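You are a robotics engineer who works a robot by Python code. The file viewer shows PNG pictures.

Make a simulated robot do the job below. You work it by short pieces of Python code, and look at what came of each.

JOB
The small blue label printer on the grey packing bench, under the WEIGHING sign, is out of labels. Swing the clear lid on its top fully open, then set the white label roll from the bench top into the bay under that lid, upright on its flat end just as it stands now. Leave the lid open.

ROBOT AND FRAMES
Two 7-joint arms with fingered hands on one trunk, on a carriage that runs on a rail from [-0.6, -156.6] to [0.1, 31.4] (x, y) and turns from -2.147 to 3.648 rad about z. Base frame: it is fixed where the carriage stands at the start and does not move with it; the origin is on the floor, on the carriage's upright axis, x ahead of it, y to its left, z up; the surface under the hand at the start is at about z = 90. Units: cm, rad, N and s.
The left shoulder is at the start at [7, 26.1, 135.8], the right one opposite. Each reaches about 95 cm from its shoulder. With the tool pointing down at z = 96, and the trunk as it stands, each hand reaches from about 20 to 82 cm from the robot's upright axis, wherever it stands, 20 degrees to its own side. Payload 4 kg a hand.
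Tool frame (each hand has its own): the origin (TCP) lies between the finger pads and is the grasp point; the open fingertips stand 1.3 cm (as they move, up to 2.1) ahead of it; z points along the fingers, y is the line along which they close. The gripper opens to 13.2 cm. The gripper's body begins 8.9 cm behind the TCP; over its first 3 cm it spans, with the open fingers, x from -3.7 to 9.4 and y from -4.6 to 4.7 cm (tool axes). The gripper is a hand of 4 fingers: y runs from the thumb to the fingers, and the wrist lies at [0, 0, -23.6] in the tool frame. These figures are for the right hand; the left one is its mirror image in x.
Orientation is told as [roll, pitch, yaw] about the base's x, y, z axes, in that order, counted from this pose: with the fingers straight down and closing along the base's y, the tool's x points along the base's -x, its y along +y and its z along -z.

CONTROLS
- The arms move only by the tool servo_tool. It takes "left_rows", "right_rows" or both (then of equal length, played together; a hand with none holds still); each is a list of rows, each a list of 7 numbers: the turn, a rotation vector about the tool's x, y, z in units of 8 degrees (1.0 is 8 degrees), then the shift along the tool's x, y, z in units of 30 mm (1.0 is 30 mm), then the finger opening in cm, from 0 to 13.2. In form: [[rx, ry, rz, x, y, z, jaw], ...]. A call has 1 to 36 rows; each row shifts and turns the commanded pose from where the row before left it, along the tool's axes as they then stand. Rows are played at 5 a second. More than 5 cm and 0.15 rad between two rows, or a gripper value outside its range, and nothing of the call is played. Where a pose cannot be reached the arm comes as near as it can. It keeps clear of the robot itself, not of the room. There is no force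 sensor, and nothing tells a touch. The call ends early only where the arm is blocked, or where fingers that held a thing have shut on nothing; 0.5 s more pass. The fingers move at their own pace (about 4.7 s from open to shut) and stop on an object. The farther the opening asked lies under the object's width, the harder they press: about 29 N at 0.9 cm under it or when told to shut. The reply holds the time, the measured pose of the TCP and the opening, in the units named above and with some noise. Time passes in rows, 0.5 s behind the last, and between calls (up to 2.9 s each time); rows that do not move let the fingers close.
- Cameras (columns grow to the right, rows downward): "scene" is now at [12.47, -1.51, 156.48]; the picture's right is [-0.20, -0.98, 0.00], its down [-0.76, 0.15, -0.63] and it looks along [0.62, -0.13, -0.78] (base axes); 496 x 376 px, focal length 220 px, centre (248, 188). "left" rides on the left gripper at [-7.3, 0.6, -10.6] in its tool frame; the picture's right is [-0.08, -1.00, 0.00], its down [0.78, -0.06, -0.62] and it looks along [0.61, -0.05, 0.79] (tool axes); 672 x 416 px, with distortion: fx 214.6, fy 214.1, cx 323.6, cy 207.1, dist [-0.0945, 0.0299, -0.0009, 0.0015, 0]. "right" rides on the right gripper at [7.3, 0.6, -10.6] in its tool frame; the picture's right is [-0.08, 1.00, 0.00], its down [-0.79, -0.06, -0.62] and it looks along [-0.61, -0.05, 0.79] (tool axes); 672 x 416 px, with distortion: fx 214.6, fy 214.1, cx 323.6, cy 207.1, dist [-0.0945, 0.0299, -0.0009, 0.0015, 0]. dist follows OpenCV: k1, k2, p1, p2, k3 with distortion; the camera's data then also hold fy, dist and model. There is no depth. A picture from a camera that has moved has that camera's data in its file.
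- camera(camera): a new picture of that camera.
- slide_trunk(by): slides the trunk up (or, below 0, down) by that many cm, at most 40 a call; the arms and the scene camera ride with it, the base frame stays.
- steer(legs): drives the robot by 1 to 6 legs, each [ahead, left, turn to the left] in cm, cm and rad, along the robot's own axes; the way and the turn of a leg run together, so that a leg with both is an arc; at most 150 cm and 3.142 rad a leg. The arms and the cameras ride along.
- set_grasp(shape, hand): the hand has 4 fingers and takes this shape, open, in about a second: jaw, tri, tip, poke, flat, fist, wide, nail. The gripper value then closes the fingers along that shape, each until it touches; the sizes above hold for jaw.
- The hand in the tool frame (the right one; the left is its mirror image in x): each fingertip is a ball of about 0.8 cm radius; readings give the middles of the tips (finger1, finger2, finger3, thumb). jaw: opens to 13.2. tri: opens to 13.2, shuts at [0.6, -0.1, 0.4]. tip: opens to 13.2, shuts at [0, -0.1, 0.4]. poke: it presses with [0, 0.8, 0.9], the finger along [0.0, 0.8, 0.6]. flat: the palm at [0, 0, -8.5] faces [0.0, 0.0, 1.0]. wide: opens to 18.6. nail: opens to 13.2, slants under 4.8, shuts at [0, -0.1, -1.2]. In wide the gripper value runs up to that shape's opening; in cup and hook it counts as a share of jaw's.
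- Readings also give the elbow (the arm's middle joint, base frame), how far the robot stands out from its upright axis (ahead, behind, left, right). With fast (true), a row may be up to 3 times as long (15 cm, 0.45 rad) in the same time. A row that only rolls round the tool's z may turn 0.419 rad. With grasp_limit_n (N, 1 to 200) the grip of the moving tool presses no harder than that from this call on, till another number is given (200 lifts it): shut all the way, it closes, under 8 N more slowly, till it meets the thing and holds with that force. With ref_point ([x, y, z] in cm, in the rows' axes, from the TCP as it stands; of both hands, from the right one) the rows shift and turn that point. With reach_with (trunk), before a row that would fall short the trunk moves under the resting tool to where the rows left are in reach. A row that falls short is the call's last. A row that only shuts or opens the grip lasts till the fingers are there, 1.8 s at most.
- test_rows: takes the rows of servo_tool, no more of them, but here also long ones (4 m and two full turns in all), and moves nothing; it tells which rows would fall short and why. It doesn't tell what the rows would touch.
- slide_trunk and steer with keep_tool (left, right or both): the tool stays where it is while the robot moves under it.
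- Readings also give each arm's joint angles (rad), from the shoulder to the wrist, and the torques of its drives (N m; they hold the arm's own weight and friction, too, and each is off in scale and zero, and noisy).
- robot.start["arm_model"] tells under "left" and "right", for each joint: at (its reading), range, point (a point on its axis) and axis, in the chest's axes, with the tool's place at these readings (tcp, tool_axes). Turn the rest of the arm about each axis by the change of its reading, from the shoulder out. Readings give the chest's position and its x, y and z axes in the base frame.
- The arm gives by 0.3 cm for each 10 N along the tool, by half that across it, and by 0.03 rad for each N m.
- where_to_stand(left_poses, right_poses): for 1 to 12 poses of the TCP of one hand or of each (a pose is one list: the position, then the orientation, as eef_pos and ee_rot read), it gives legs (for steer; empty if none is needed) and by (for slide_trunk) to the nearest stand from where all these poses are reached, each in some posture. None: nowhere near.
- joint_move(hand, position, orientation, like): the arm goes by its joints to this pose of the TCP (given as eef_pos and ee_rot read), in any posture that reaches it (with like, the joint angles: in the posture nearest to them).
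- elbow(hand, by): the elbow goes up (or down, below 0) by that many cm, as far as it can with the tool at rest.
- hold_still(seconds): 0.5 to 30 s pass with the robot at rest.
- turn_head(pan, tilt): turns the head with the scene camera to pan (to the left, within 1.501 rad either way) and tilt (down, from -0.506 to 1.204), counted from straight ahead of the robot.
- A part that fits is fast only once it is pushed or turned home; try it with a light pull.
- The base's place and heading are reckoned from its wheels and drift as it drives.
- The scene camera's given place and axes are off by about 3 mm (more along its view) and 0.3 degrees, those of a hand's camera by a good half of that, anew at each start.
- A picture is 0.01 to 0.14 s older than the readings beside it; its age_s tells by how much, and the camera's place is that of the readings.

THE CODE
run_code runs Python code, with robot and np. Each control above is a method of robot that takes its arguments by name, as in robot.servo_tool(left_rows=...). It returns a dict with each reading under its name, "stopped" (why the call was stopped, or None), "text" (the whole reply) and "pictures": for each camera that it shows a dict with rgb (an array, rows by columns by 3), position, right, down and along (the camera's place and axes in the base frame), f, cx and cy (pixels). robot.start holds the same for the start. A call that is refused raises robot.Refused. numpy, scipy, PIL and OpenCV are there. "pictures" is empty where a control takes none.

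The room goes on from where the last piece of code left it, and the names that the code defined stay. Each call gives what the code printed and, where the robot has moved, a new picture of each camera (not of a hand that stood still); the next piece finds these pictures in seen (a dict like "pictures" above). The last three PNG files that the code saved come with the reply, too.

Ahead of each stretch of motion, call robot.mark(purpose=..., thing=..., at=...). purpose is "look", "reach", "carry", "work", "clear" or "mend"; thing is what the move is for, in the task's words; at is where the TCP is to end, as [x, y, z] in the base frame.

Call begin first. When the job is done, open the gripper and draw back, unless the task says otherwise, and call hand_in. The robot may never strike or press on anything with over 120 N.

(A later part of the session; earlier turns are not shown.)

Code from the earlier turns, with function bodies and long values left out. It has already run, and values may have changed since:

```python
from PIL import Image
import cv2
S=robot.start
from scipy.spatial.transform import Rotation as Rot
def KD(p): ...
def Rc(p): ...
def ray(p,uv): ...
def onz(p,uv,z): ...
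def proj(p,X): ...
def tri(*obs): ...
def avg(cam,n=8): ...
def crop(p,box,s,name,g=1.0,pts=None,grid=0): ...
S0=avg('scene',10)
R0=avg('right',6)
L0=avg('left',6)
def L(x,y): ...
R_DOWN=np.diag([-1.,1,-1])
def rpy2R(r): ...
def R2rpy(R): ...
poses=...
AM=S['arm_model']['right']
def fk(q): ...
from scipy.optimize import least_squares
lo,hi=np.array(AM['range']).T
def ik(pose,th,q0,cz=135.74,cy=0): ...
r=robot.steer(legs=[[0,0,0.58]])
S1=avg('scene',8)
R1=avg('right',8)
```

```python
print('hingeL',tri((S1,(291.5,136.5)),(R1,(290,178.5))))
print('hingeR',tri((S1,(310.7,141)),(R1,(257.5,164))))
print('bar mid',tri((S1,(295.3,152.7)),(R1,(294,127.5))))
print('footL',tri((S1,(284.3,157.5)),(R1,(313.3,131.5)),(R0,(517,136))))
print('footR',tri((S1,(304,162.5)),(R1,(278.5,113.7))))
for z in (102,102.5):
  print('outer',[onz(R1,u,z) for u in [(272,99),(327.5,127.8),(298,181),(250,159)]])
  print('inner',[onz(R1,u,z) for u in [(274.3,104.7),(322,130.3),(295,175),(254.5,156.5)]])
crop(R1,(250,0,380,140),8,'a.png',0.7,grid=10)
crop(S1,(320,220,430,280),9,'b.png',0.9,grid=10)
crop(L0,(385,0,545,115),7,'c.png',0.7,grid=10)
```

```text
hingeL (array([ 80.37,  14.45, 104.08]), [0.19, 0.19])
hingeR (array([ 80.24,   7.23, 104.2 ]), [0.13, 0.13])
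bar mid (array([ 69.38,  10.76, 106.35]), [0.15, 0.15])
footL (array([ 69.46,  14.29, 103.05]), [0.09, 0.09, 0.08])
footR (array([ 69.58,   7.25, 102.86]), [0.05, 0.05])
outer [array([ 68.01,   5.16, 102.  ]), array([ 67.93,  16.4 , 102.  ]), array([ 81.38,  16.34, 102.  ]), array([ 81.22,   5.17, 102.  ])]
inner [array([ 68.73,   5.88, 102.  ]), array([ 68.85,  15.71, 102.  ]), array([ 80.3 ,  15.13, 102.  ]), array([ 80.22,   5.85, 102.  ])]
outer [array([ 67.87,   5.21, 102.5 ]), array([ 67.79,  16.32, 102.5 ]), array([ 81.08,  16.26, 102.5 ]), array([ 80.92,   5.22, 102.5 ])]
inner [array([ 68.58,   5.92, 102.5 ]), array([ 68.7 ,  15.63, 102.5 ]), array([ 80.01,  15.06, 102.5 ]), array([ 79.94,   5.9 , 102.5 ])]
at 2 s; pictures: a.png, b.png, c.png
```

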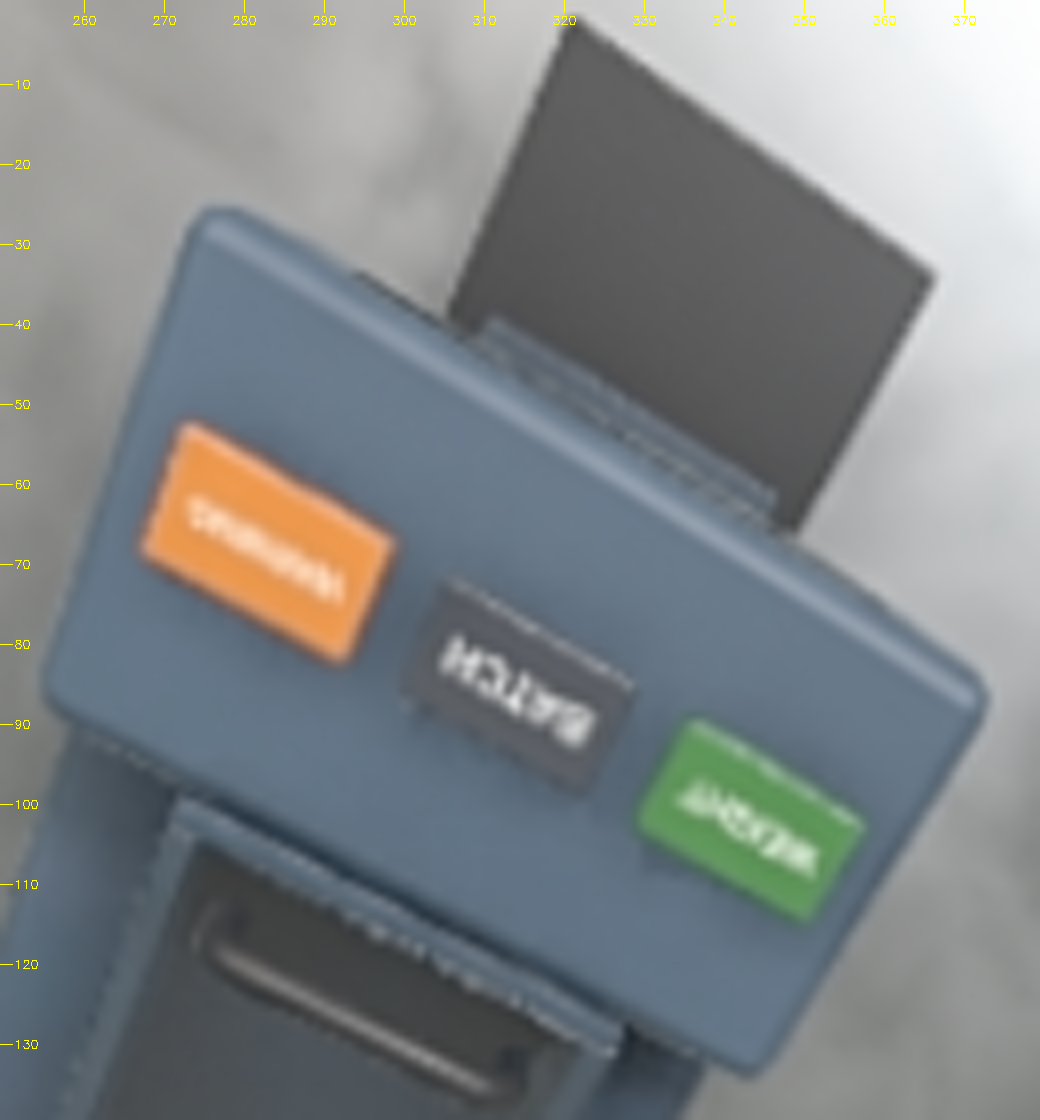

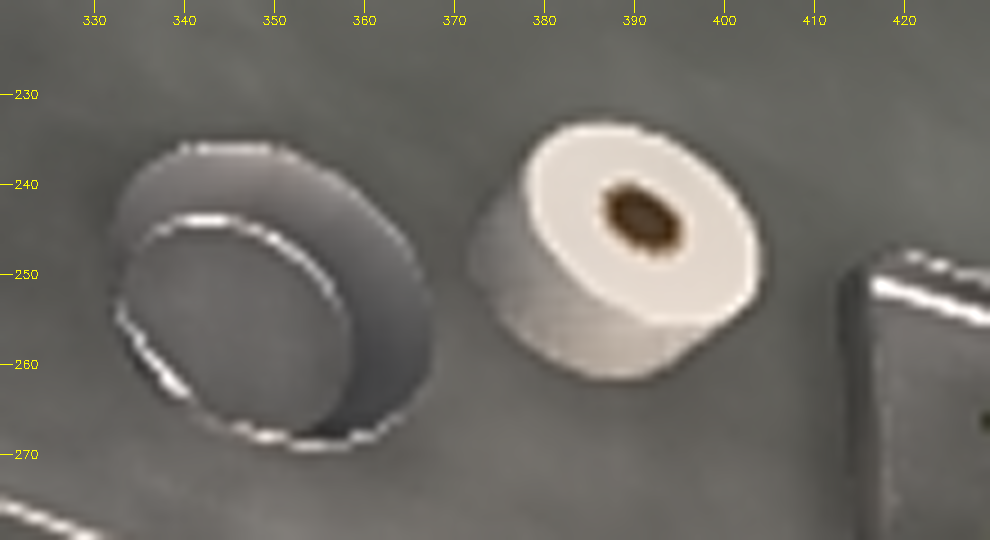

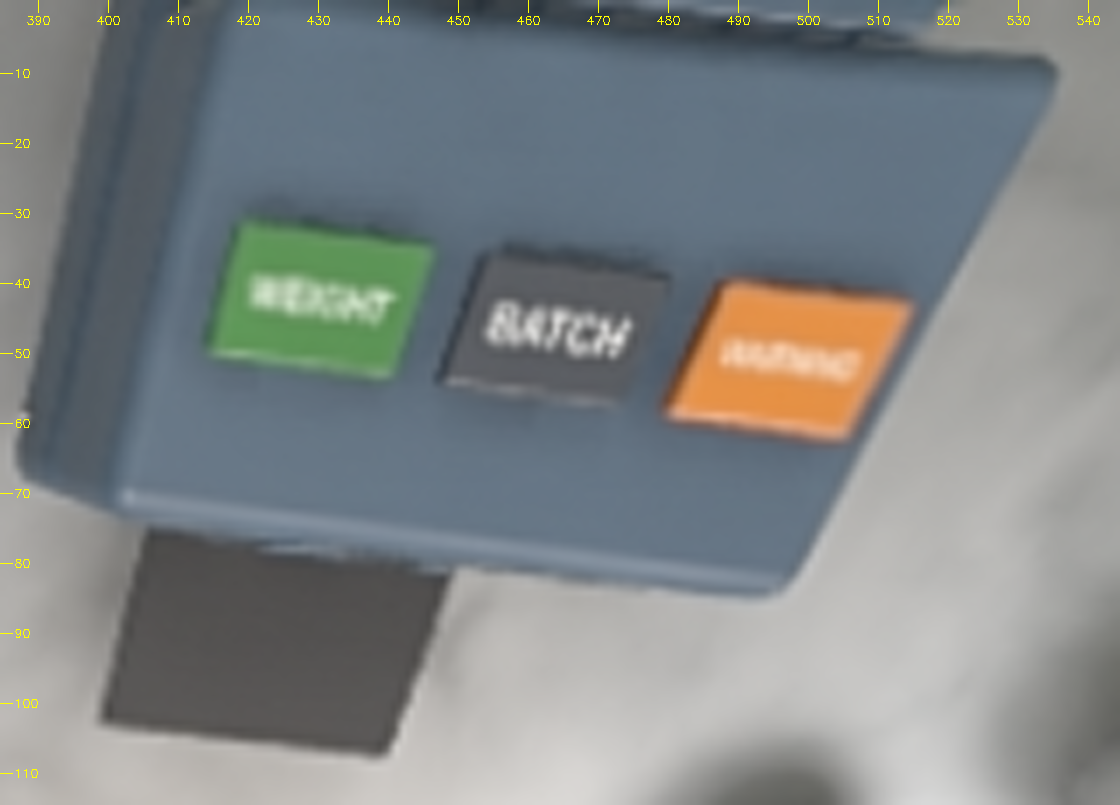

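```python
def pose_of(r): return np.array(r['right_eef_pos'],float),rpy2R(r['right_ee_rot'])
def rows_from(p0,R0_,way):
    rows=[];p=p0;R=R0_
    for q,Q,j in way:
        rv=Rot.from_matrix(R.T@Q).as_rotvec();d=R.T@(np.array(q)-p)
        assert np.linalg.norm(rv)<0.149 and np.linalg.norm(d)<4.95,(rv,d)
        rows.append([*(rv/np.radians(8)),*(d/3),float(j)]);p=np.array(q,float);R=Q
    return [[float(x) for x in r_] for r_ in rows]
def ease(t): return t*t*(3-2*t)
def seg(p0,Ra,p1,Rb,n,j0,j1=None,e=ease):
    j1=j0 if j1 is None else j1
    rv=Rot.from_matrix(Ra.T@Rb).as_rotvec()
    return [(np.array(p0)+(np.array(p1)-p0)*e(i/n),Ra@Rot.from_rotvec(rv*e(i/n)).as_matrix(),j0+(j1-j0)*i/n) for i in range(1,n+1)]
def show(r):
    print('stopped',r['stopped'])
    for k in r:
        if k.startswith('right') or k in('time_s','chest position'): print(k,r[k])
robot.mark(purpose="reach",thing="clear lid of the label printer",at=[67.3,10.8,109.5])
r=robot.set_grasp(shape='tip',hand='right');show(r)
p,R=pose_of(r)
rows=rows_from(p,R,seg(p,R,[67.3,10.8,109.5],rpy2R([0,-0.4,0]),10,13.2))
t=robot.test_rows(right_rows=rows);print(t['text'])
```

```text
stopped None
time_s 3.0
right_eef_pos [63.24, 13.22, 132.48]
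right_ee_rot [0.0, -0.001, 0.571]
right_width 13.19
right_shape tip
right_fingertips [[2.3, 9.88, -0.91], [-0.02, 7.4, 0.51], [-2.3, 9.92, -0.88], [-0.04, -7.56, 0.39]]
right_joint angles [1.712, 0.621, -1.197, 1.665, 1.744, -2.011, -0.464]
right_joint torques [18.81, -0.27, 5.55, -0.34, -1.17, 0.21, 0.11]
right_elbow [57.01, -17.28, 141.35]
chest position [-0.01, -0.01, 135.9]
every row is in reach
right fingertips at the last pose, as now bent (base frame): [[64.9, 20.6, 109.3], [67.6, 18.1, 108.9], [69.1, 20.6, 111.1], [67.5, 3.1, 109.0]]
at 3 s; pictures: scene
```

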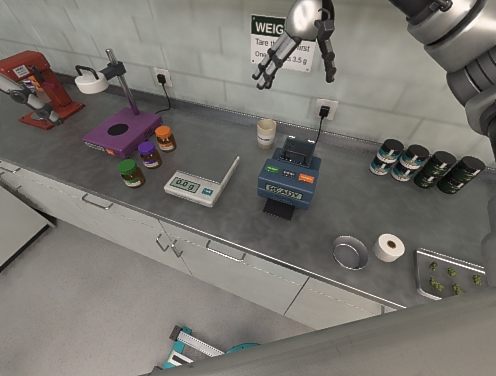

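```python
r=robot.servo_tool(right_rows=rows);show(r)
S2=avg('scene',8);R2=avg('right',10)
print(R2['position'])
crop(R2,(230,60,430,200),6,'a.png',0.6,grid=10)
```

```text
stopped None
time_s 5.3
right_eef_pos [67.38, 10.76, 109.38]
right_ee_rot [-0.005, -0.396, 0.007]
right_width 13.18
right_shape tip
right_fingertips [[2.28, 10.23, -1.2], [-0.02, 7.4, 0.51], [-2.33, 10.25, -1.25], [-0.04, -7.56, 0.39]]
right_joint angles [1.484, 0.796, -1.667, 2.014, 1.063, -1.553, 0.251]
right_joint torques [17.18, 2.01, 5.98, 1.49, -1.78, 0.15, 0.15]
right_elbow [56.76, -23.5, 132.94]
right joints allow a turn about the tool's z of [3.142, -3.316]
chest position [0.01, -0.02, 135.87]
[ 56.48  11.18 116.53]
at 5 s; pictures: scene, right, a.png
```

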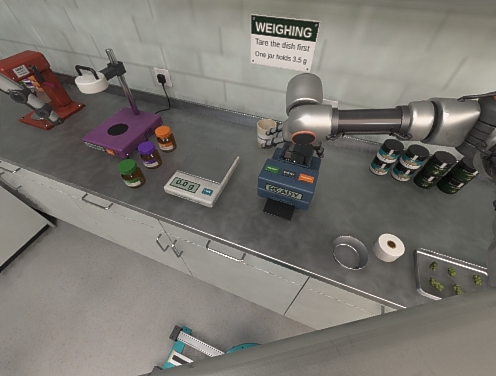

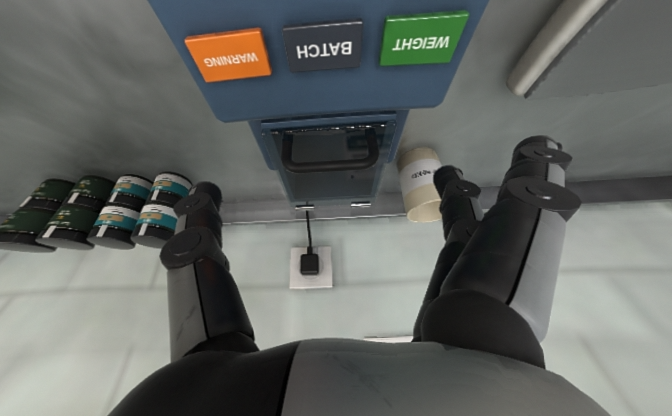

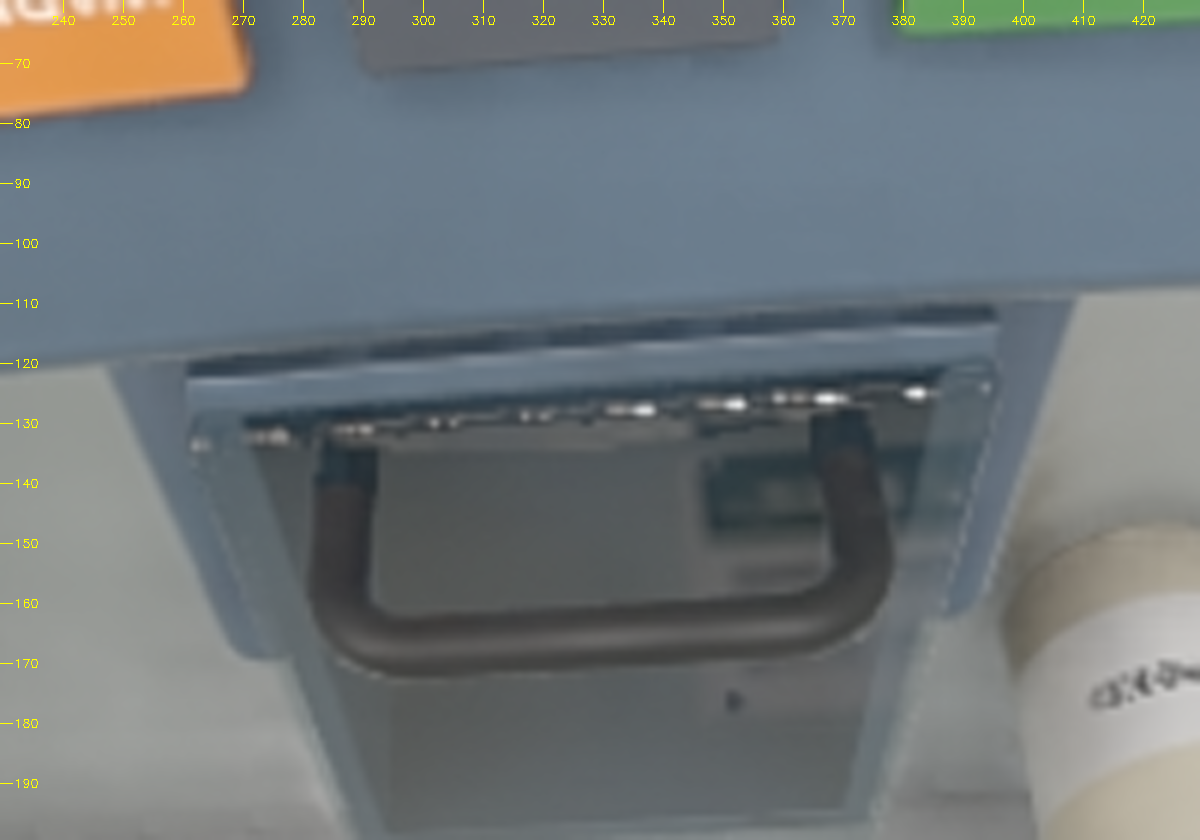

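```python
crop(R2,(250,105,410,220),8,'a.png',0.6,grid=10)
crop(R2,(175,0,480,130),4,'b.png',0.8,grid=20)
crop(R0,(470,110,550,180),13,'c.png',0.6,grid=10)
```

```text
at 5 s; pictures: a.png, b.png, c.png
```

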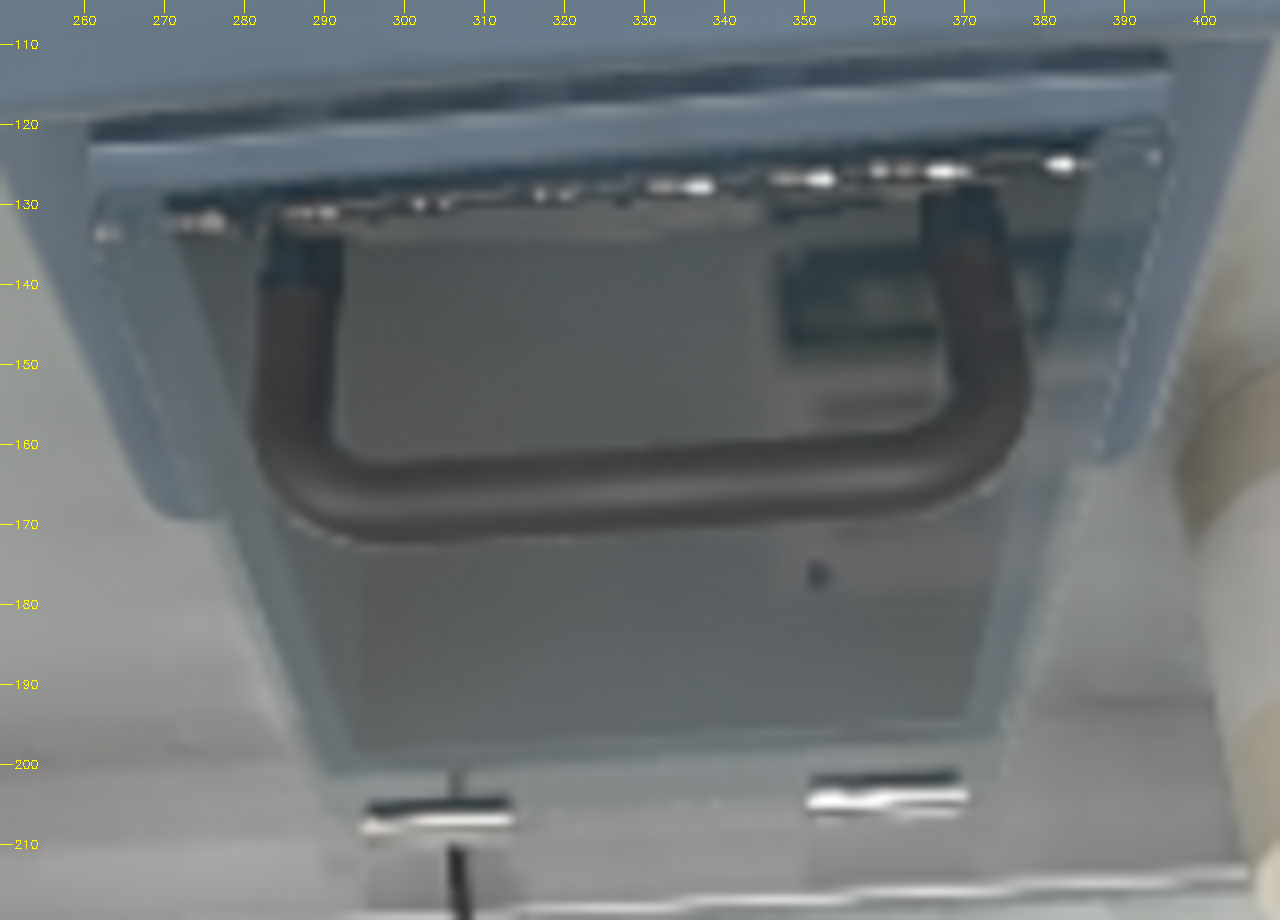

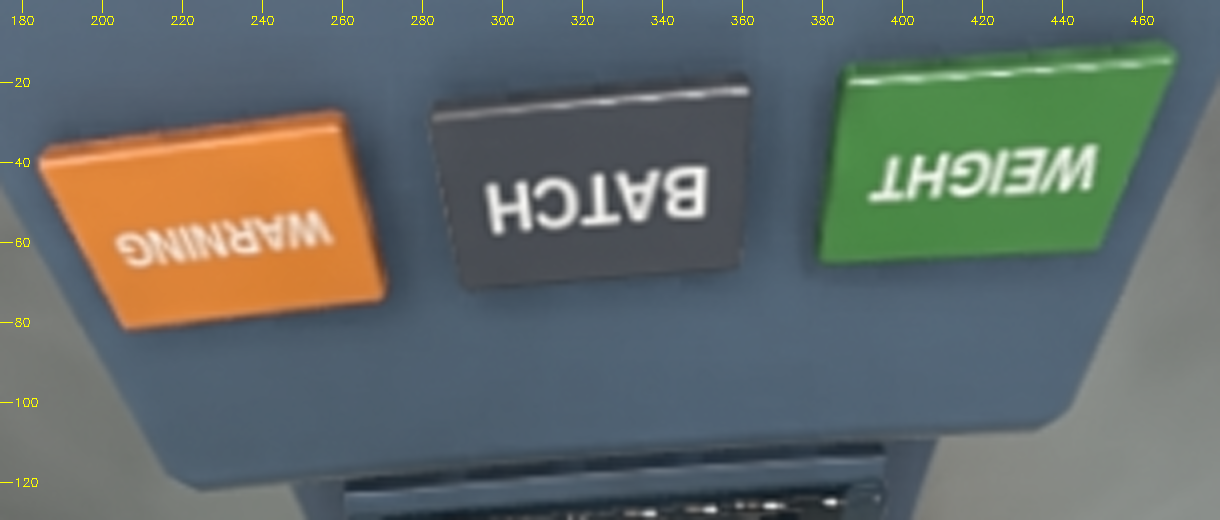

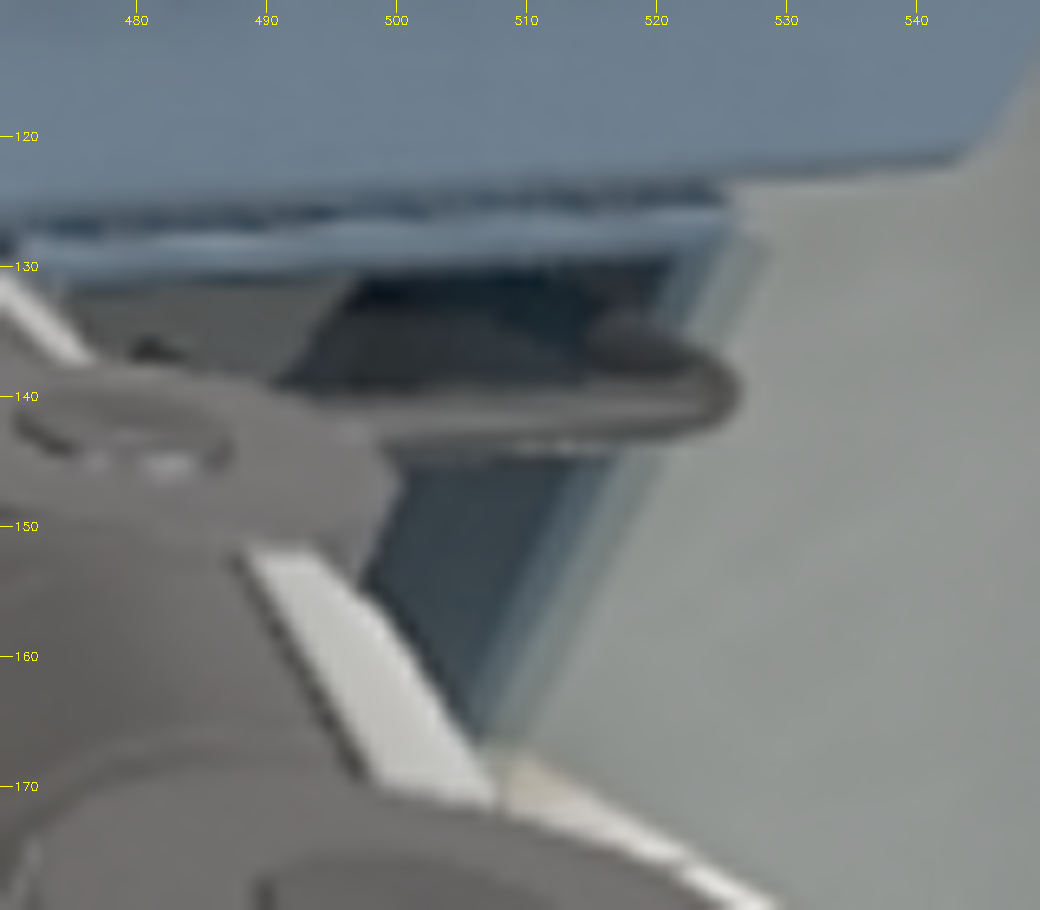

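```python
V={'S0':S0,'R0':R0,'L0':L0,'S1':S1,'R1':R1,'R2':R2}
OBS={
'gFL':{'S0':(153,187.7),'R0':(564.7,85.3),'L0':(414.3,50.2),'R1':(357.5,102.5),'R2':(469,13.5),'S1':(264.3,170.5)},
'gFR':{'S0':(167.8,185.6),'R0':(536.5,87.7),'L0':(440.5,53.5),'R1':(336,89),'R2':(386,19)},
'gBR':{'R0':(529.7,103.7),'L0':(446.5,34.5),'R1':(329,102.5),'R2':(379.5,65.5)},
'gBL':{'R0':(555,101.5),'L0':(419,31),'R1':(350.3,115.2),'R2':(449.5,62)},
'oFR':{'S0':(204.3,180),'R0':(471,91),'L0':(505.7,62.6),'R1':(272.5,51.7),'R2':(183.8,39.5),'S1':(311.7,183.3)},
'oFL':{'S0':(189.4,182.2),'R0':(497.2,89.8),'L0':(479.7,59.3),'R1':(299.2,67.2),'R2':(260.7,30)},
'oBR':{'S0':(203.8,173.5),'R0':(467.2,107.2),'L0':(515,42.6),'R1':(266.8,68.3),'R2':(205.7,82.2)},
'oBL':{'R0':(492,106.2),'L0':(488,39.4),'R1':(292.7,83),'R2':(271,74.5)},
'tFL':{'S0':(171,228.3),'R0':(533.1,14.7),'L0':(398.8,102.7),'R1':(366.3,34.2),'S1':(261.7,211.7)},
'tFR':{'S0':(201.2,223.5),'R0':(476.5,21.9),'L0':(440,107.7),'R1':(321,1),'S1':(290,220.5)},
'roll':{'S0':(287.8,200.4),'R0':(317.5,44.3),'L0':(569,116.3),'S1':(391,243.8)},
'hL':{'S1':(291.5,136.7),'R1':(290,178.3),'R2':(360.3,203.7)},
'hR':{'S1':(310.7,141.2),'R1':(257.5,163.8),'R2':(304.2,206.8)},
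'bar':{'S1':(295.3,152.7),'R1':(294,127.5),'R2':(329.8,165.7),'S0':(177,158.3)},
'rimFL':{'R0':(526,125.2),'R1':(327.5,127.8),'R2':(395.7,113)},
'rimFR':{'R1':(272,98.7),'R2':(260.5,122.5)},
'inFL':{'R0':(521.5,129),'R1':(322,130.3),'R2':(387,120.5)},
'inFR':{'R1':(274.3,104.7),'R2':(269.7,129)},
'inBR':{'R1':(254.5,156.5),'R2':(294,198.3)},
'inBL':{'R1':(295,175),'R2':(370.5,194.3)},
'lidFL':{'R0':(529,128.5),'R1':(326.3,131),'R2':(395.7,124)},
}
def adj(p,m,b=None,n=None):
    q=dict(p);R=Rc(p);U,_,Vt=np.linalg.svd(R);R=U@Vt;o=np.array(p['position'],float)+R@m[:3];R=R@Rot.from_rotvec(m[3:]).as_matrix()
    if b is not None:
        B=Rot.from_euler('z',b[2]).as_matrix();o=B@o+[b[0],b[1],0];R=B@R
    if n is not None:
        o=o+n[:3];R=R@Rot.from_rotvec(n[3:]).as_matrix()
    q['position']=o;q['right'],q['down'],q['along']=R.T;q['cx']=p['cx']-PO;q['cy']=p['cy']-PO;return q
def BA(V,OBS):
    names=list(OBS);vs=list(V)
    X0=np.array([tri(*[(V[v],u) for v,u in OBS[k].items()])[0] for k in names])
    nv=len(vs)
    def un(x):
        m={'S':x[0:6],'R':x[6:12],'L':x[12:18]};b=x[18:21];n=x[21:21+6*nv].reshape(-1,6);X=x[21+6*nv:].reshape(-1,3)
        return m,b,n,X,{v:adj(V[v],m[v[0]],b if v[1:]=='0' else None,n[i]) for i,v in enumerate(vs)}
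    def f(x):
        m,b,n,X,W=un(x);res=[]
        for v in vs:
            idx=[i for i,k in enumerate(names) if v in OBS[k]]
            res.append(((proj(W[v],X[idx])-[OBS[names[i]][v] for i in idx])/0.45).ravel())
        s=np.array([.3,.3,.5,.005,.005,.005])
        res+= [m['S']/s,m['R']/(s*.6),m['L']/(s*.6),b/[.15,.15,.005],(n/[.04,.04,.04,.001,.001,.001]).ravel()]
        return np.concatenate(res)
    s=least_squares(f,np.r_[np.zeros(21+6*nv),X0.ravel()],x_scale='jac')
    m,b,n,X,W=un(s.x);print('cost',s.cost,len(s.fun)-len(s.x))
    return m,b,dict(zip(names,X)),W
for PO in (0,0.5):
    m,b,X,W=BA(V,OBS)
    print({k:np.r_[v[:3],np.degrees(v[3:])] for k,v in m.items()},b*[1,1,57.3])
    for k in X: print(k,X[k])
```

```text
cost 47.42499362024633 97
{'S': array([ 0.09,  0.09,  0.24, -0.11, -0.  ,  0.1 ]), 'R': array([-0.02,  0.13,  0.28, -0.3 ,  0.03,  0.02]), 'L': array([ 0.03,  0.18, -0.13, -0.13,  0.08,  0.19])} [0.06 0.   0.  ]
gFL [ 61.76  19.11 102.14]
gFR [ 61.75  14.6  102.05]
gBR [ 64.26  14.61 102.12]
gBL [ 64.28  19.17 102.11]
oFR [ 61.68   2.92 102.05]
oFL [ 61.67   7.6  102.14]
oBR [ 64.26   2.92 102.13]
oBL [ 64.27   7.53 102.13]
tFL [51.65 15.99 92.21]
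tFR [51.6   6.09 92.29]
roll [ 53.15 -23.83  94.78]
hL [ 81.71  14.67 102.52]
hR [ 81.63   7.21 102.56]
bar [ 70.16  10.97 105.35]
rimFL [ 68.58  16.7  101.43]
rimFR [ 68.54   5.33 101.44]
inFL [ 69.34  16.11 101.42]
inFR [ 69.24   5.98 101.54]
inBR [ 80.84   5.97 101.62]
inBL [ 80.86  15.87 101.67]
lidFL [ 68.87  16.57 102.47]
cost 44.5577717101837 97
{'S': array([ 0.01,  0.03,  0.22, -0.04, -0.06,  0.08]), 'R': array([-0.05,  0.1 ,  0.28, -0.22, -0.03, -0.02]), 'L': array([-0.01,  0.15, -0.11, -0.1 ,  0.05,  0.16])} [ 0.07  0.   -0.  ]
gFL [ 61.74  19.1  102.12]
gFR [ 61.73  14.59 102.04]
gBR [ 64.25  14.6  102.11]
gBL [ 64.26  19.16 102.09]
oFR [ 61.66   2.91 102.05]
oFL [ 61.65   7.58 102.14]
oBR [ 64.24   2.91 102.13]
oBL [ 64.25   7.52 102.13]
tFL [51.62 15.96 92.23]
tFR [51.57  6.07 92.32]
roll [ 53.12 -23.83  94.8 ]
hL [ 81.7   14.68 102.52]
hR [ 81.63   7.22 102.56]
bar [ 70.15  10.96 105.33]
rimFL [ 68.57  16.7  101.42]
rimFR [ 68.53   5.33 101.43]
inFL [ 69.33  16.1  101.4 ]
inFR [ 69.23   5.97 101.53]
inBR [ 80.83   5.98 101.62]
inBL [ 80.85  15.88 101.67]
lidFL [ 68.86  16.57 102.45]
at 5 s; pictures: none, as the robot has not moved
```

```python
c=robot.camera(camera='right');print(c.keys())
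print(np.array([robot.camera(camera='right')['pictures']['right']['position'] for _ in range(5)]))
for rr in (S,r):
    p,R=pose_of(rr);pc=rr['pictures'].get('right')
    if pc is not None: print(R.T@(pc['position']-p),(R.T@Rc(pc)).round(4).tolist())
def lines(p,box,s,name,segs,g=0.6):
    crop(p,box,s,name,g,grid=20);a=np.array(Image.open(name))
    for A,B,*c in segs:
        uv=(proj(p,np.linspace(A,B,12))-box[:2]+.5)*s
        cv2.polylines(a,[uv.astype(np.int32)],False,c[0] if c else (255,0,0),1)
    Image.fromarray(a).save(name)
def rect(x0,x1,y0,y1,z,c): 
    P_=[(x0,y0,z),(x1,y0,z),(x1,y1,z),(x0,y1,z)];return [(P_[i],P_[(i+1)%4],c) for i in range(4)]
segs=rect(68.55,81.55,5.33,16.67,101.45,(0,255,0))+rect(68.87,81.3,5.4,16.6,102.5,(255,0,0))+rect(68.87,81.3,5.4,16.6,101.85,(255,255,0))
lines(W['R2'],(250,105,410,220),8,'a.png',segs)
lines(W['R0'],(470,110,550,180),13,'b.png',segs)
# bay floor from the side view
o,d=ray(W['R0'],(494,135));print('floor edge',o+d*(16.0-o[1])/d[1])
```

```text
dict_keys(['stopped', 'text', 'taken', 'pictures'])
[[ 56.48  11.18 116.53]
 [ 56.48  11.18 116.53]
 [ 56.48  11.18 116.53]
 [ 56.48  11.18 116.53]
 [ 56.48  11.18 116.53]]
[  7.43   0.59 -10.72] [[-0.0774, -0.7853, -0.6142], [0.997, -0.0604, -0.0483], [0.0008, -0.6161, 0.7876]]
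floor edge [72.84 16.   95.01]
at 5 s; pictures: a.png, b.png
```

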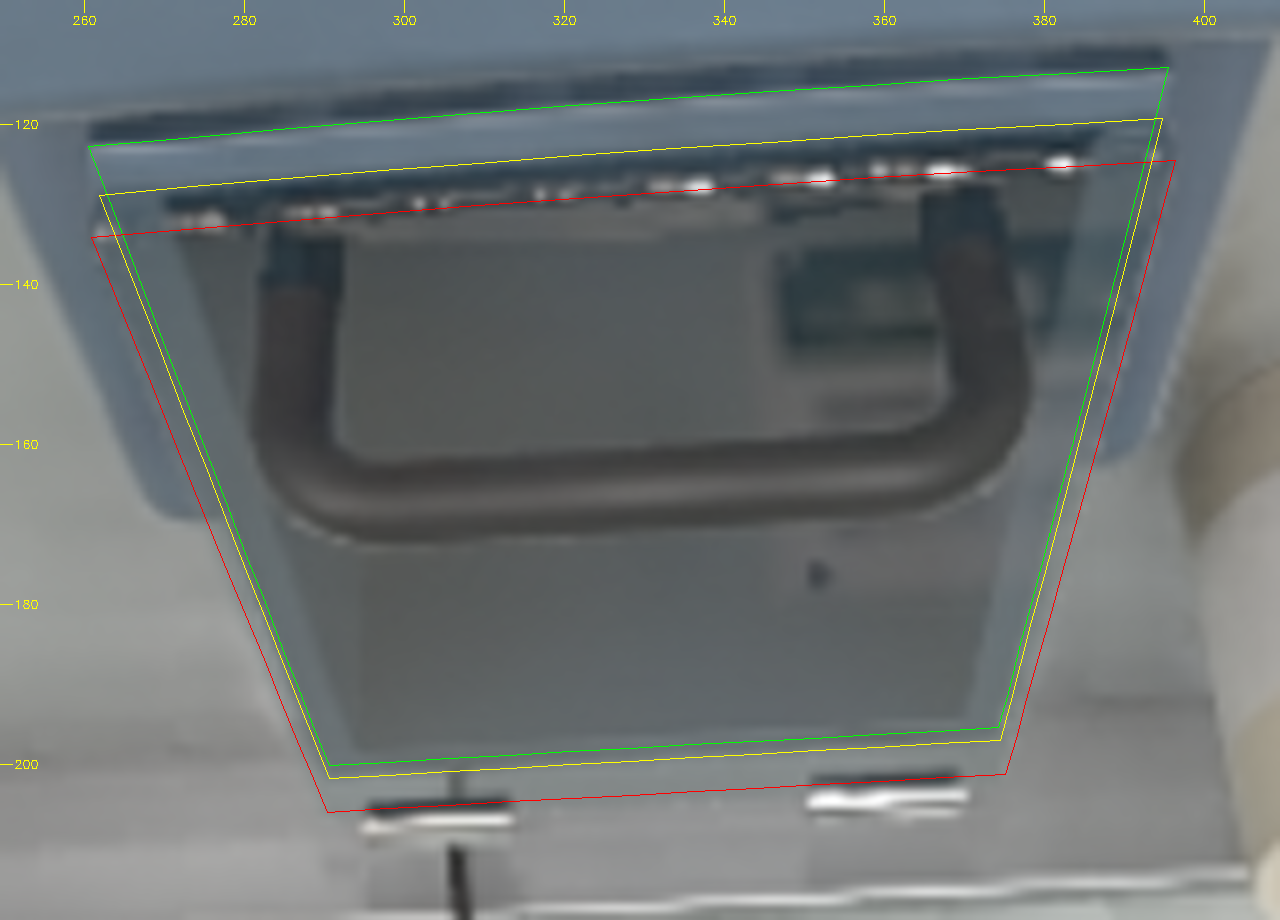

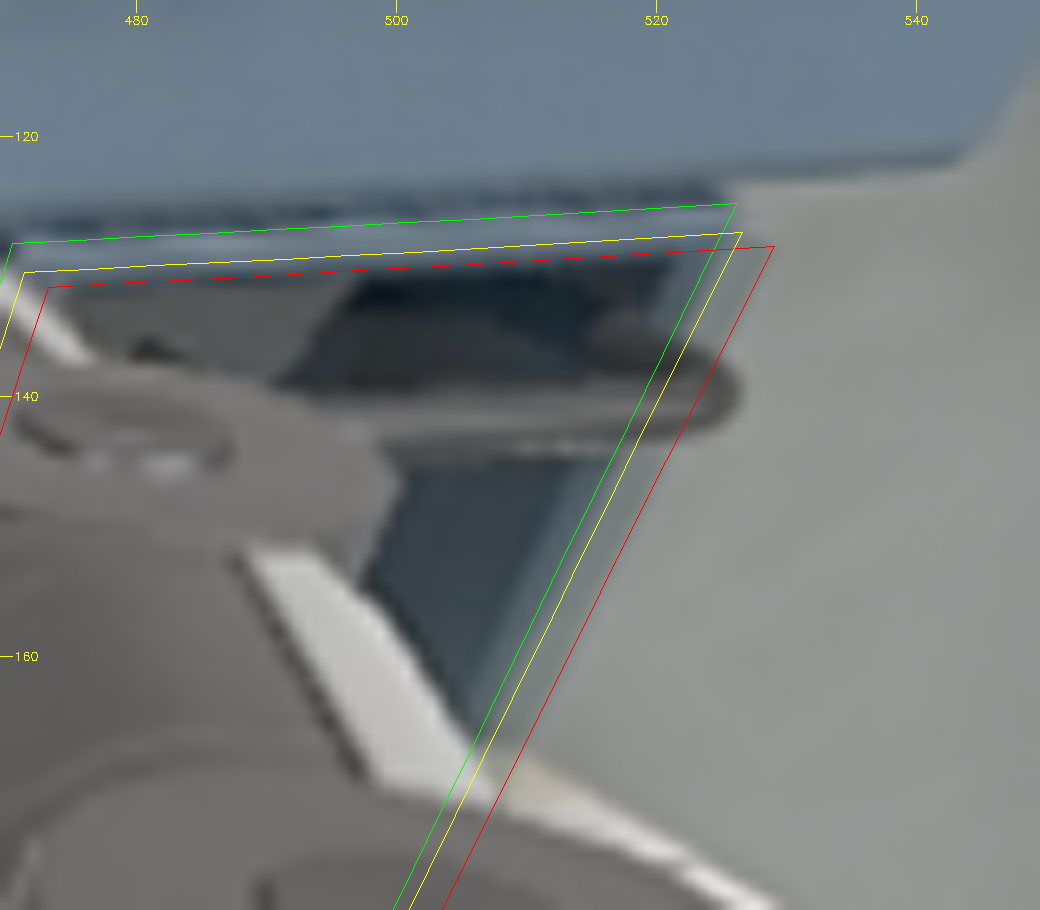

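```python
CAL=[([60.41,-23.27,132.45],[0,-.001,-.002],R0),([63.42,13.05,132.32],[.002,-.001,.571],R1),([63.24,13.22,132.48],[0,-.001,.571],R1),(r['right_eef_pos'],r['right_ee_rot'],R2)]
def mount():
    t=np.mean([rpy2R(e).T@(np.array(c['position'])-p) for p,e,c in CAL],0)
    Rm=Rot.from_matrix([rpy2R(e).T@Rc(c) for p,e,c in CAL]).mean().as_matrix();return t,Rm
print(mount()[0])
def now():
    c=robot.camera(camera='right')['pictures']['right'];t,Rm=mount();t=np.clip(t,[7.25,.55,-10.65],[7.35,.65,-10.55])
    R=Rot.from_matrix(Rc(c)).as_matrix()@Rm.T;return np.array(c['position'])-R@t,R
def go(way,start=None,**k):
    p,R=now() if start is None else start
    rows=rows_from(p,R,way);r=robot.servo_tool(right_rows=rows,**k);show(r)
    CAL.append((r['right_eef_pos'],r['right_ee_rot'],robot.camera(camera='right')['pictures']['right']))
    p,R=now();print('now',p,R2rpy(R).round(3).tolist());print('tips',np.array(r['right_fingertips'])@R.T+p)
    return r
p,R=now();print(p,R2rpy(R).round(3).tolist())
RL=rpy2R([0,-0.4,0])
robot.mark(purpose="reach",thing="clear lid of the label printer",at=[70.6,11.05,103.0])
r=go(seg(p,R,[70.6,11.05,103.0],RL,7,13.2,12.3))
R3=avg('right',6);S3=avg('scene',6)
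crop(R3,(170,120,520,330),4,'a.png',0.6,grid=20)
```

```text
[  7.35   0.52 -10.75]
[ 67.38  10.64 109.56] [-0.004, -0.398, 0.005]
stopped None
time_s 7.1
right_eef_pos [70.56, 11.25, 102.84]
right_ee_rot [0.004, -0.397, -0.005]
right_width 12.29
right_shape tip
right_fingertips [[2.3, 9.8, -0.8], [-0.01, 6.87, 0.58], [-2.25, 9.8, -0.74], [0.0, -7.14, 0.48]]
right_joint angles [1.379, 0.761, -1.703, 1.857, 0.958, -1.424, 0.208]
right_joint torques [17.2, 3.31, 5.8, 2.53, -1.8, 0.27, 0.16]
right_elbow [56.68, -22.7, 129.67]
right joints allow a turn about the tool's z of [4.014, -3.491]
chest position [0.01, -0.03, 135.87]
now [ 70.35  11.27 102.99] [0.004, -0.399, -0.006]
tips [[ 67.96  21.08 102.87]
 [ 70.61  18.14 102.49]
 [ 72.18  21.06 104.59]
 [ 70.51   4.13 102.53]]
at 7 s; pictures: scene, right, a.png
```

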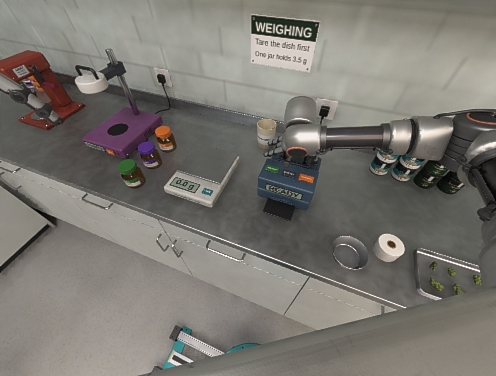

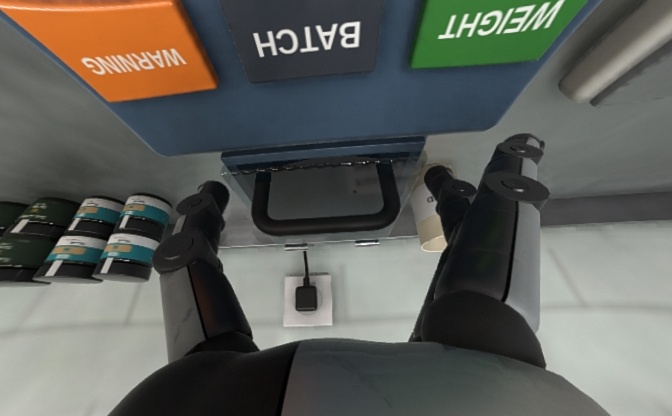

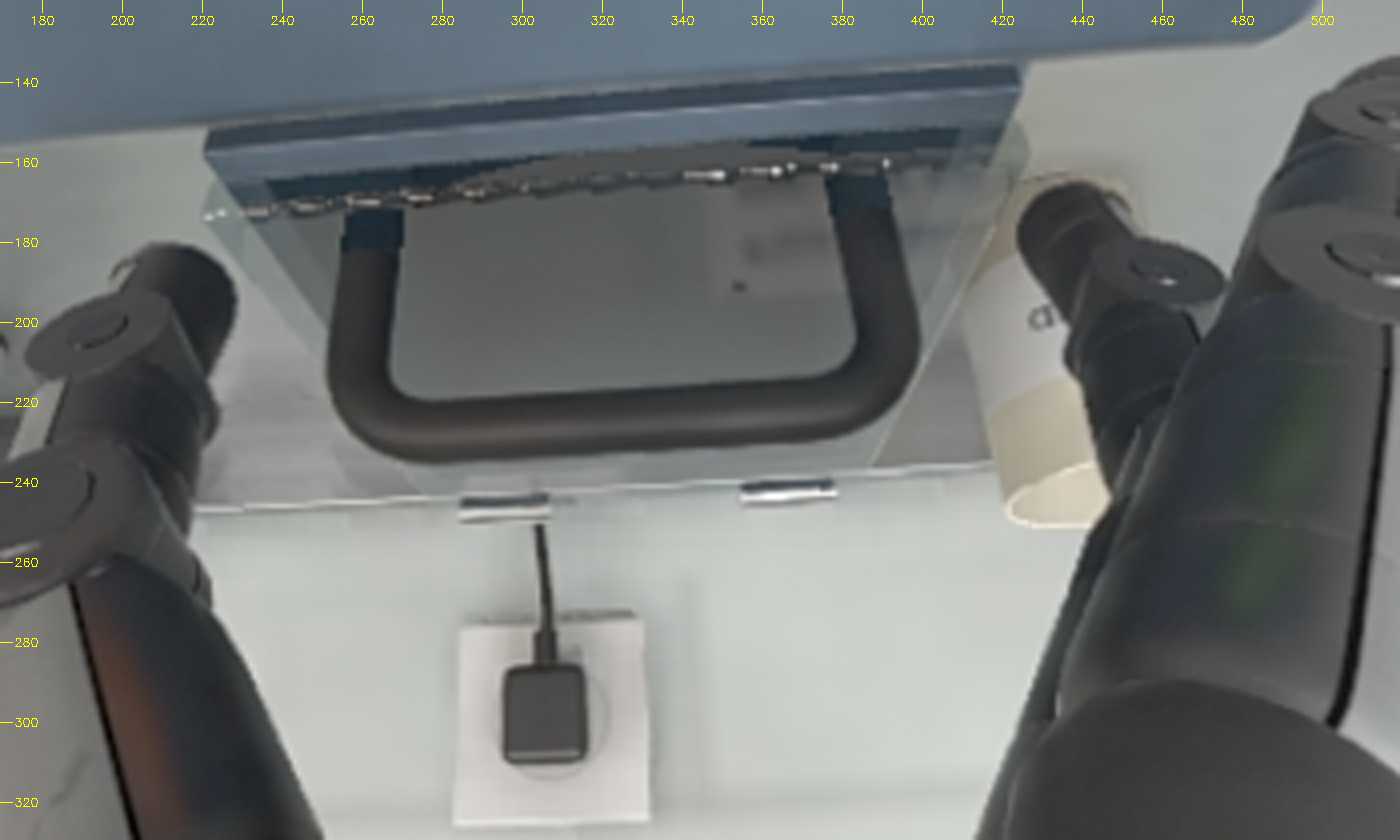

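```python
V['R3']=R3
for k,u in {'hL':(366.5,242.2),'hR':(295.5,246.5),'bar':(326.7,223.7),'rimFL':(425,141),'rimFR':(220.3,158),'inFL':(410,151),'inFR':(236,165),'lidFL':(427,159.5),'gBR':(411,68),'oBL':(217,88),'oBR':(109,102),'gBL':(541,60)}.items(): OBS[k]['R3']=u
m,b,X,W=BA(V,OBS)
print({k:np.r_[v[:3],np.degrees(v[3:])] for k,v in m.items()})
for k in X: print(k,X[k])
p,R=now();T=np.array(r['right_fingertips'])@R.T+p
print(proj(W['R3'],T))
for u,y in (((214.5,194.5),T[3,1]),((437.5,178.5),T[1,1])):
    o,d=ray(W['R3'],u);print(o+d*(y-o[1])/d[1], o+d*(70.65-o[0])/d[0])
print(mount()[0])
```

```text
cost 72.07998085893657 121
{'S': array([-0.02, -0.06,  0.35, -0.05, -0.13,  0.06]), 'R': array([-0.05,  0.19,  0.4 , -0.08,  0.14,  0.03]), 'L': array([ 0.04,  0.12, -0.08, -0.12,  0.04,  0.12])}
gFL [ 61.7   19.2  102.26]
gFR [ 61.7   14.71 102.18]
gBR [ 64.19  14.73 102.2 ]
gBL [ 64.19  19.26 102.28]
oFR [ 61.66   3.09 102.14]
oFL [ 61.64   7.74 102.25]
oBR [ 64.22   3.09 102.19]
oBL [ 64.2    7.67 102.25]
tFL [51.59 16.09 92.41]
tFR [51.56  6.23 92.46]
roll [ 53.17 -23.61  94.88]
hL [ 81.66  14.86 102.5 ]
hR [ 81.57   7.39 102.56]
bar [ 70.23  11.2  105.26]
rimFL [ 68.49  16.81 101.56]
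rimFR [ 68.41   5.56 101.68]
inFL [ 69.26  16.22 101.52]
inFR [ 69.15   6.17 101.65]
inBR [ 80.75   6.19 101.65]
inBL [ 80.74  16.04 101.73]
lidFL [ 68.76  16.69 102.62]
[[520.91 147.15]
 [439.54 176.79]
 [485.17 216.09]
 [212.14 192.53]]
[ 70.79   4.13 102.5 ] [ 70.65   4.23 102.59]
[ 70.88  18.14 102.42] [ 70.65  18.   102.58]
[  7.38   0.53 -10.77]
at 7 s; pictures: none, as the robot has not moved
```

```python
H=np.array([81.55,11.15,102.4])
def arc(c0,a): return H+Rot.from_euler('y',a,degrees=True).as_matrix()@(c0-H)
p,R=now()
off=R@[0,0,0.65]
p1=p+[0.1,0,-0.1];c0=p1+off
print(c0,arc(c0,45),arc(c0,110))
robot.mark(purpose="work",thing="clear lid of the label printer",at=[float(v) for v in arc(c0,105)-off])
r=go([(p1,R,10.0),(p1,R,10.0),(p1,R,10.0)],grasp_limit_n=8)
R4=avg('right',4)
crop(R4,(170,120,520,330),4,'a.png',0.6,grid=20)
way=[(arc(c0,a)-off,R,10.0) for a in np.linspace(5,120,24)]
print(robot.test_rows(right_rows=rows_from(p1,R,way))['text'])
RL=R
```

```text
[ 70.7   11.27 102.3 ] [ 73.81  11.27 110.  ] [ 85.16  11.27 112.63]
stopped None
time_s 8.2
right_eef_pos [70.62, 11.16, 102.71]
right_ee_rot [0.005, -0.399, -0.007]
right_width 11.39
right_shape tip
right_fingertips [[2.24, 9.24, -0.4], [-0.05, 6.14, 0.78], [-2.29, 8.96, -0.33], [0.04, -6.38, 0.37]]
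right_joint angles [1.377, 0.761, -1.703, 1.854, 0.956, -1.421, 0.208]
right_joint torques [17.21, 3.0, 6.02, 2.43, -1.75, 0.37, 0.11]
right_elbow [56.72, -22.35, 129.79]
right joints allow a turn about the tool's z of [4.014, -3.491]
chest position [0.0, -0.03, 135.87]
now [ 70.47  11.21 102.8 ] [0.005, -0.399, -0.005]
tips [[ 68.28  20.46 102.34]
 [ 70.84  17.36 102.13]
 [ 72.48  20.16 104.03]
 [ 70.55   4.83 102.41]]
every row is in reach
right fingertips at the last pose, as now bent (base frame): [[84.6, 20.3, 111.8], [87.1, 17.3, 111.7], [88.9, 20.1, 113.5], [87.0, 4.6, 111.9]]
at 8 s; pictures: scene, right, a.png
```

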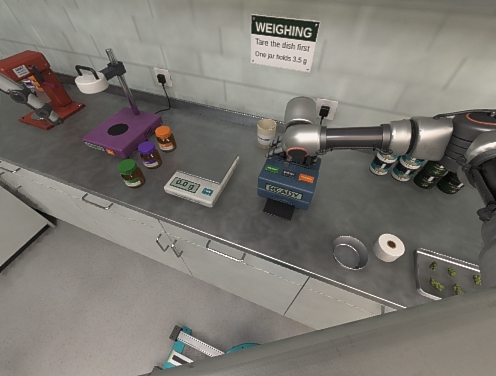

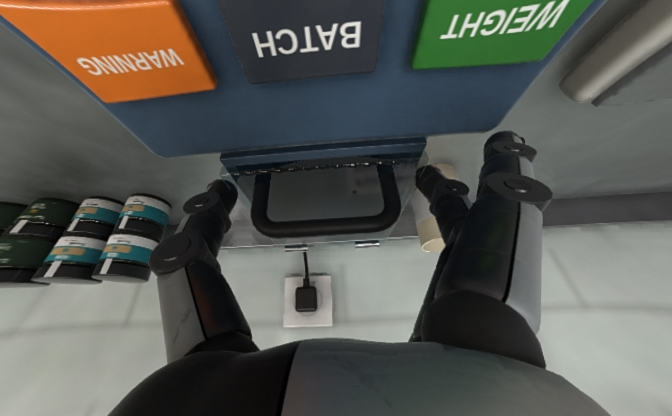

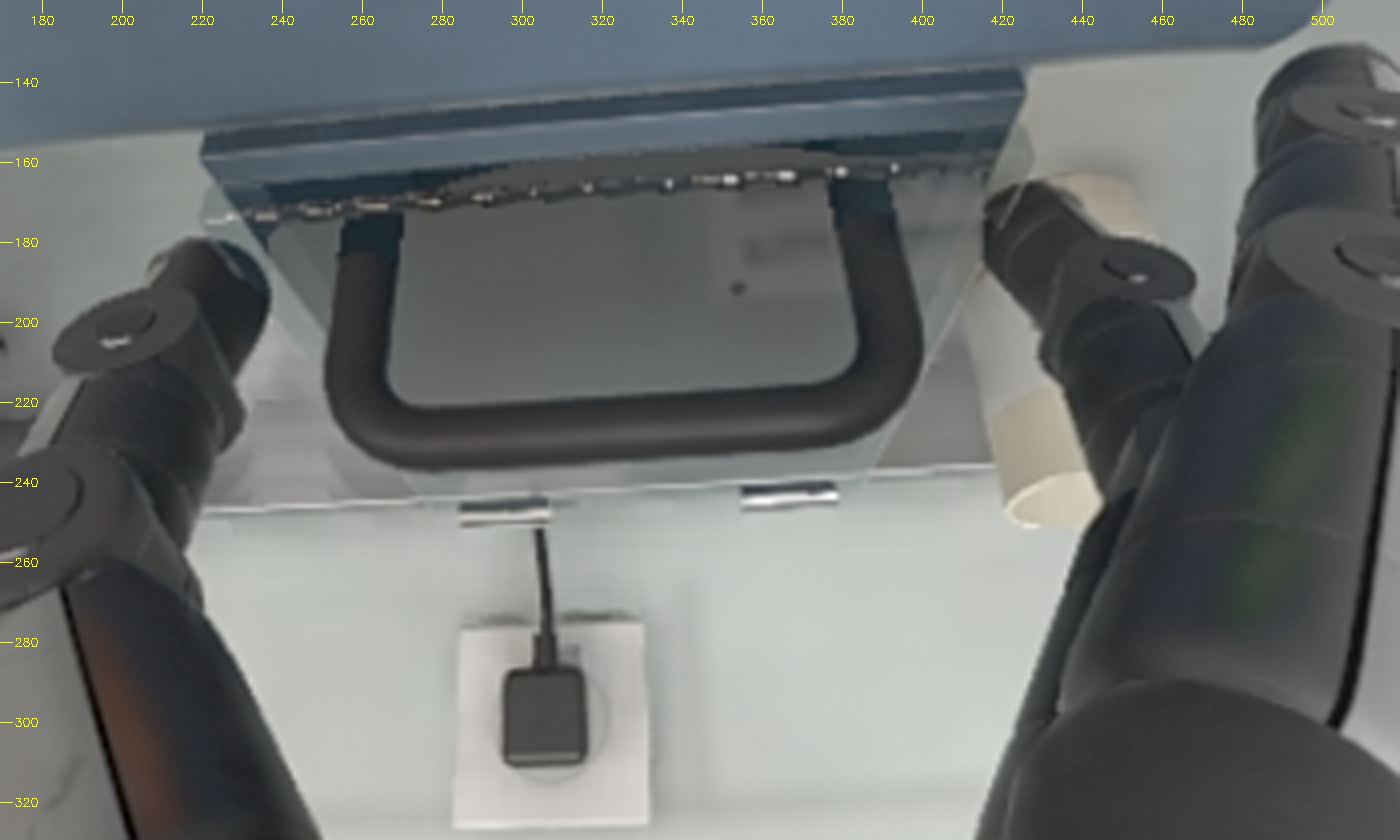

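```python
angs=[1.5,4,8,13,19,25,31,37,42,45]
r=go([(arc(c0,a)-off,RL,10.0) for a in angs],start=(p1,RL))
R5=avg('right',4)
crop(R5,(150,60,520,330),4,'a.png',0.6,grid=20)
```

```text
stopped None
time_s 10.6
right_eef_pos [73.76, 11.11, 110.37]
right_ee_rot [0.005, -0.396, -0.003]
right_width 11.43
right_shape tip
right_fingertips [[2.33, 7.77, 0.32], [0.02, 6.16, 0.66], [-2.27, 7.79, 0.28], [-0.01, -6.44, 0.4]]
right_joint angles [1.496, 0.768, -1.641, 1.808, 1.091, -1.489, 0.089]
right_joint torques [19.15, 0.97, 6.38, 0.98, -2.23, 0.46, 0.22]
right_elbow [57.1, -22.17, 133.36]
right joints allow a turn about the tool's z of [3.491, -3.142]
chest position [0.0, -0.05, 135.93]
now [ 73.71  11.19 110.54] [0.003, -0.397, -0.003]
tips [[ 71.71  18.97 109.36]
 [ 73.96  17.35 109.93]
 [ 75.93  18.98 111.17]
 [ 73.86   4.75 110.15]]
at 11 s; pictures: scene, right, a.png
```

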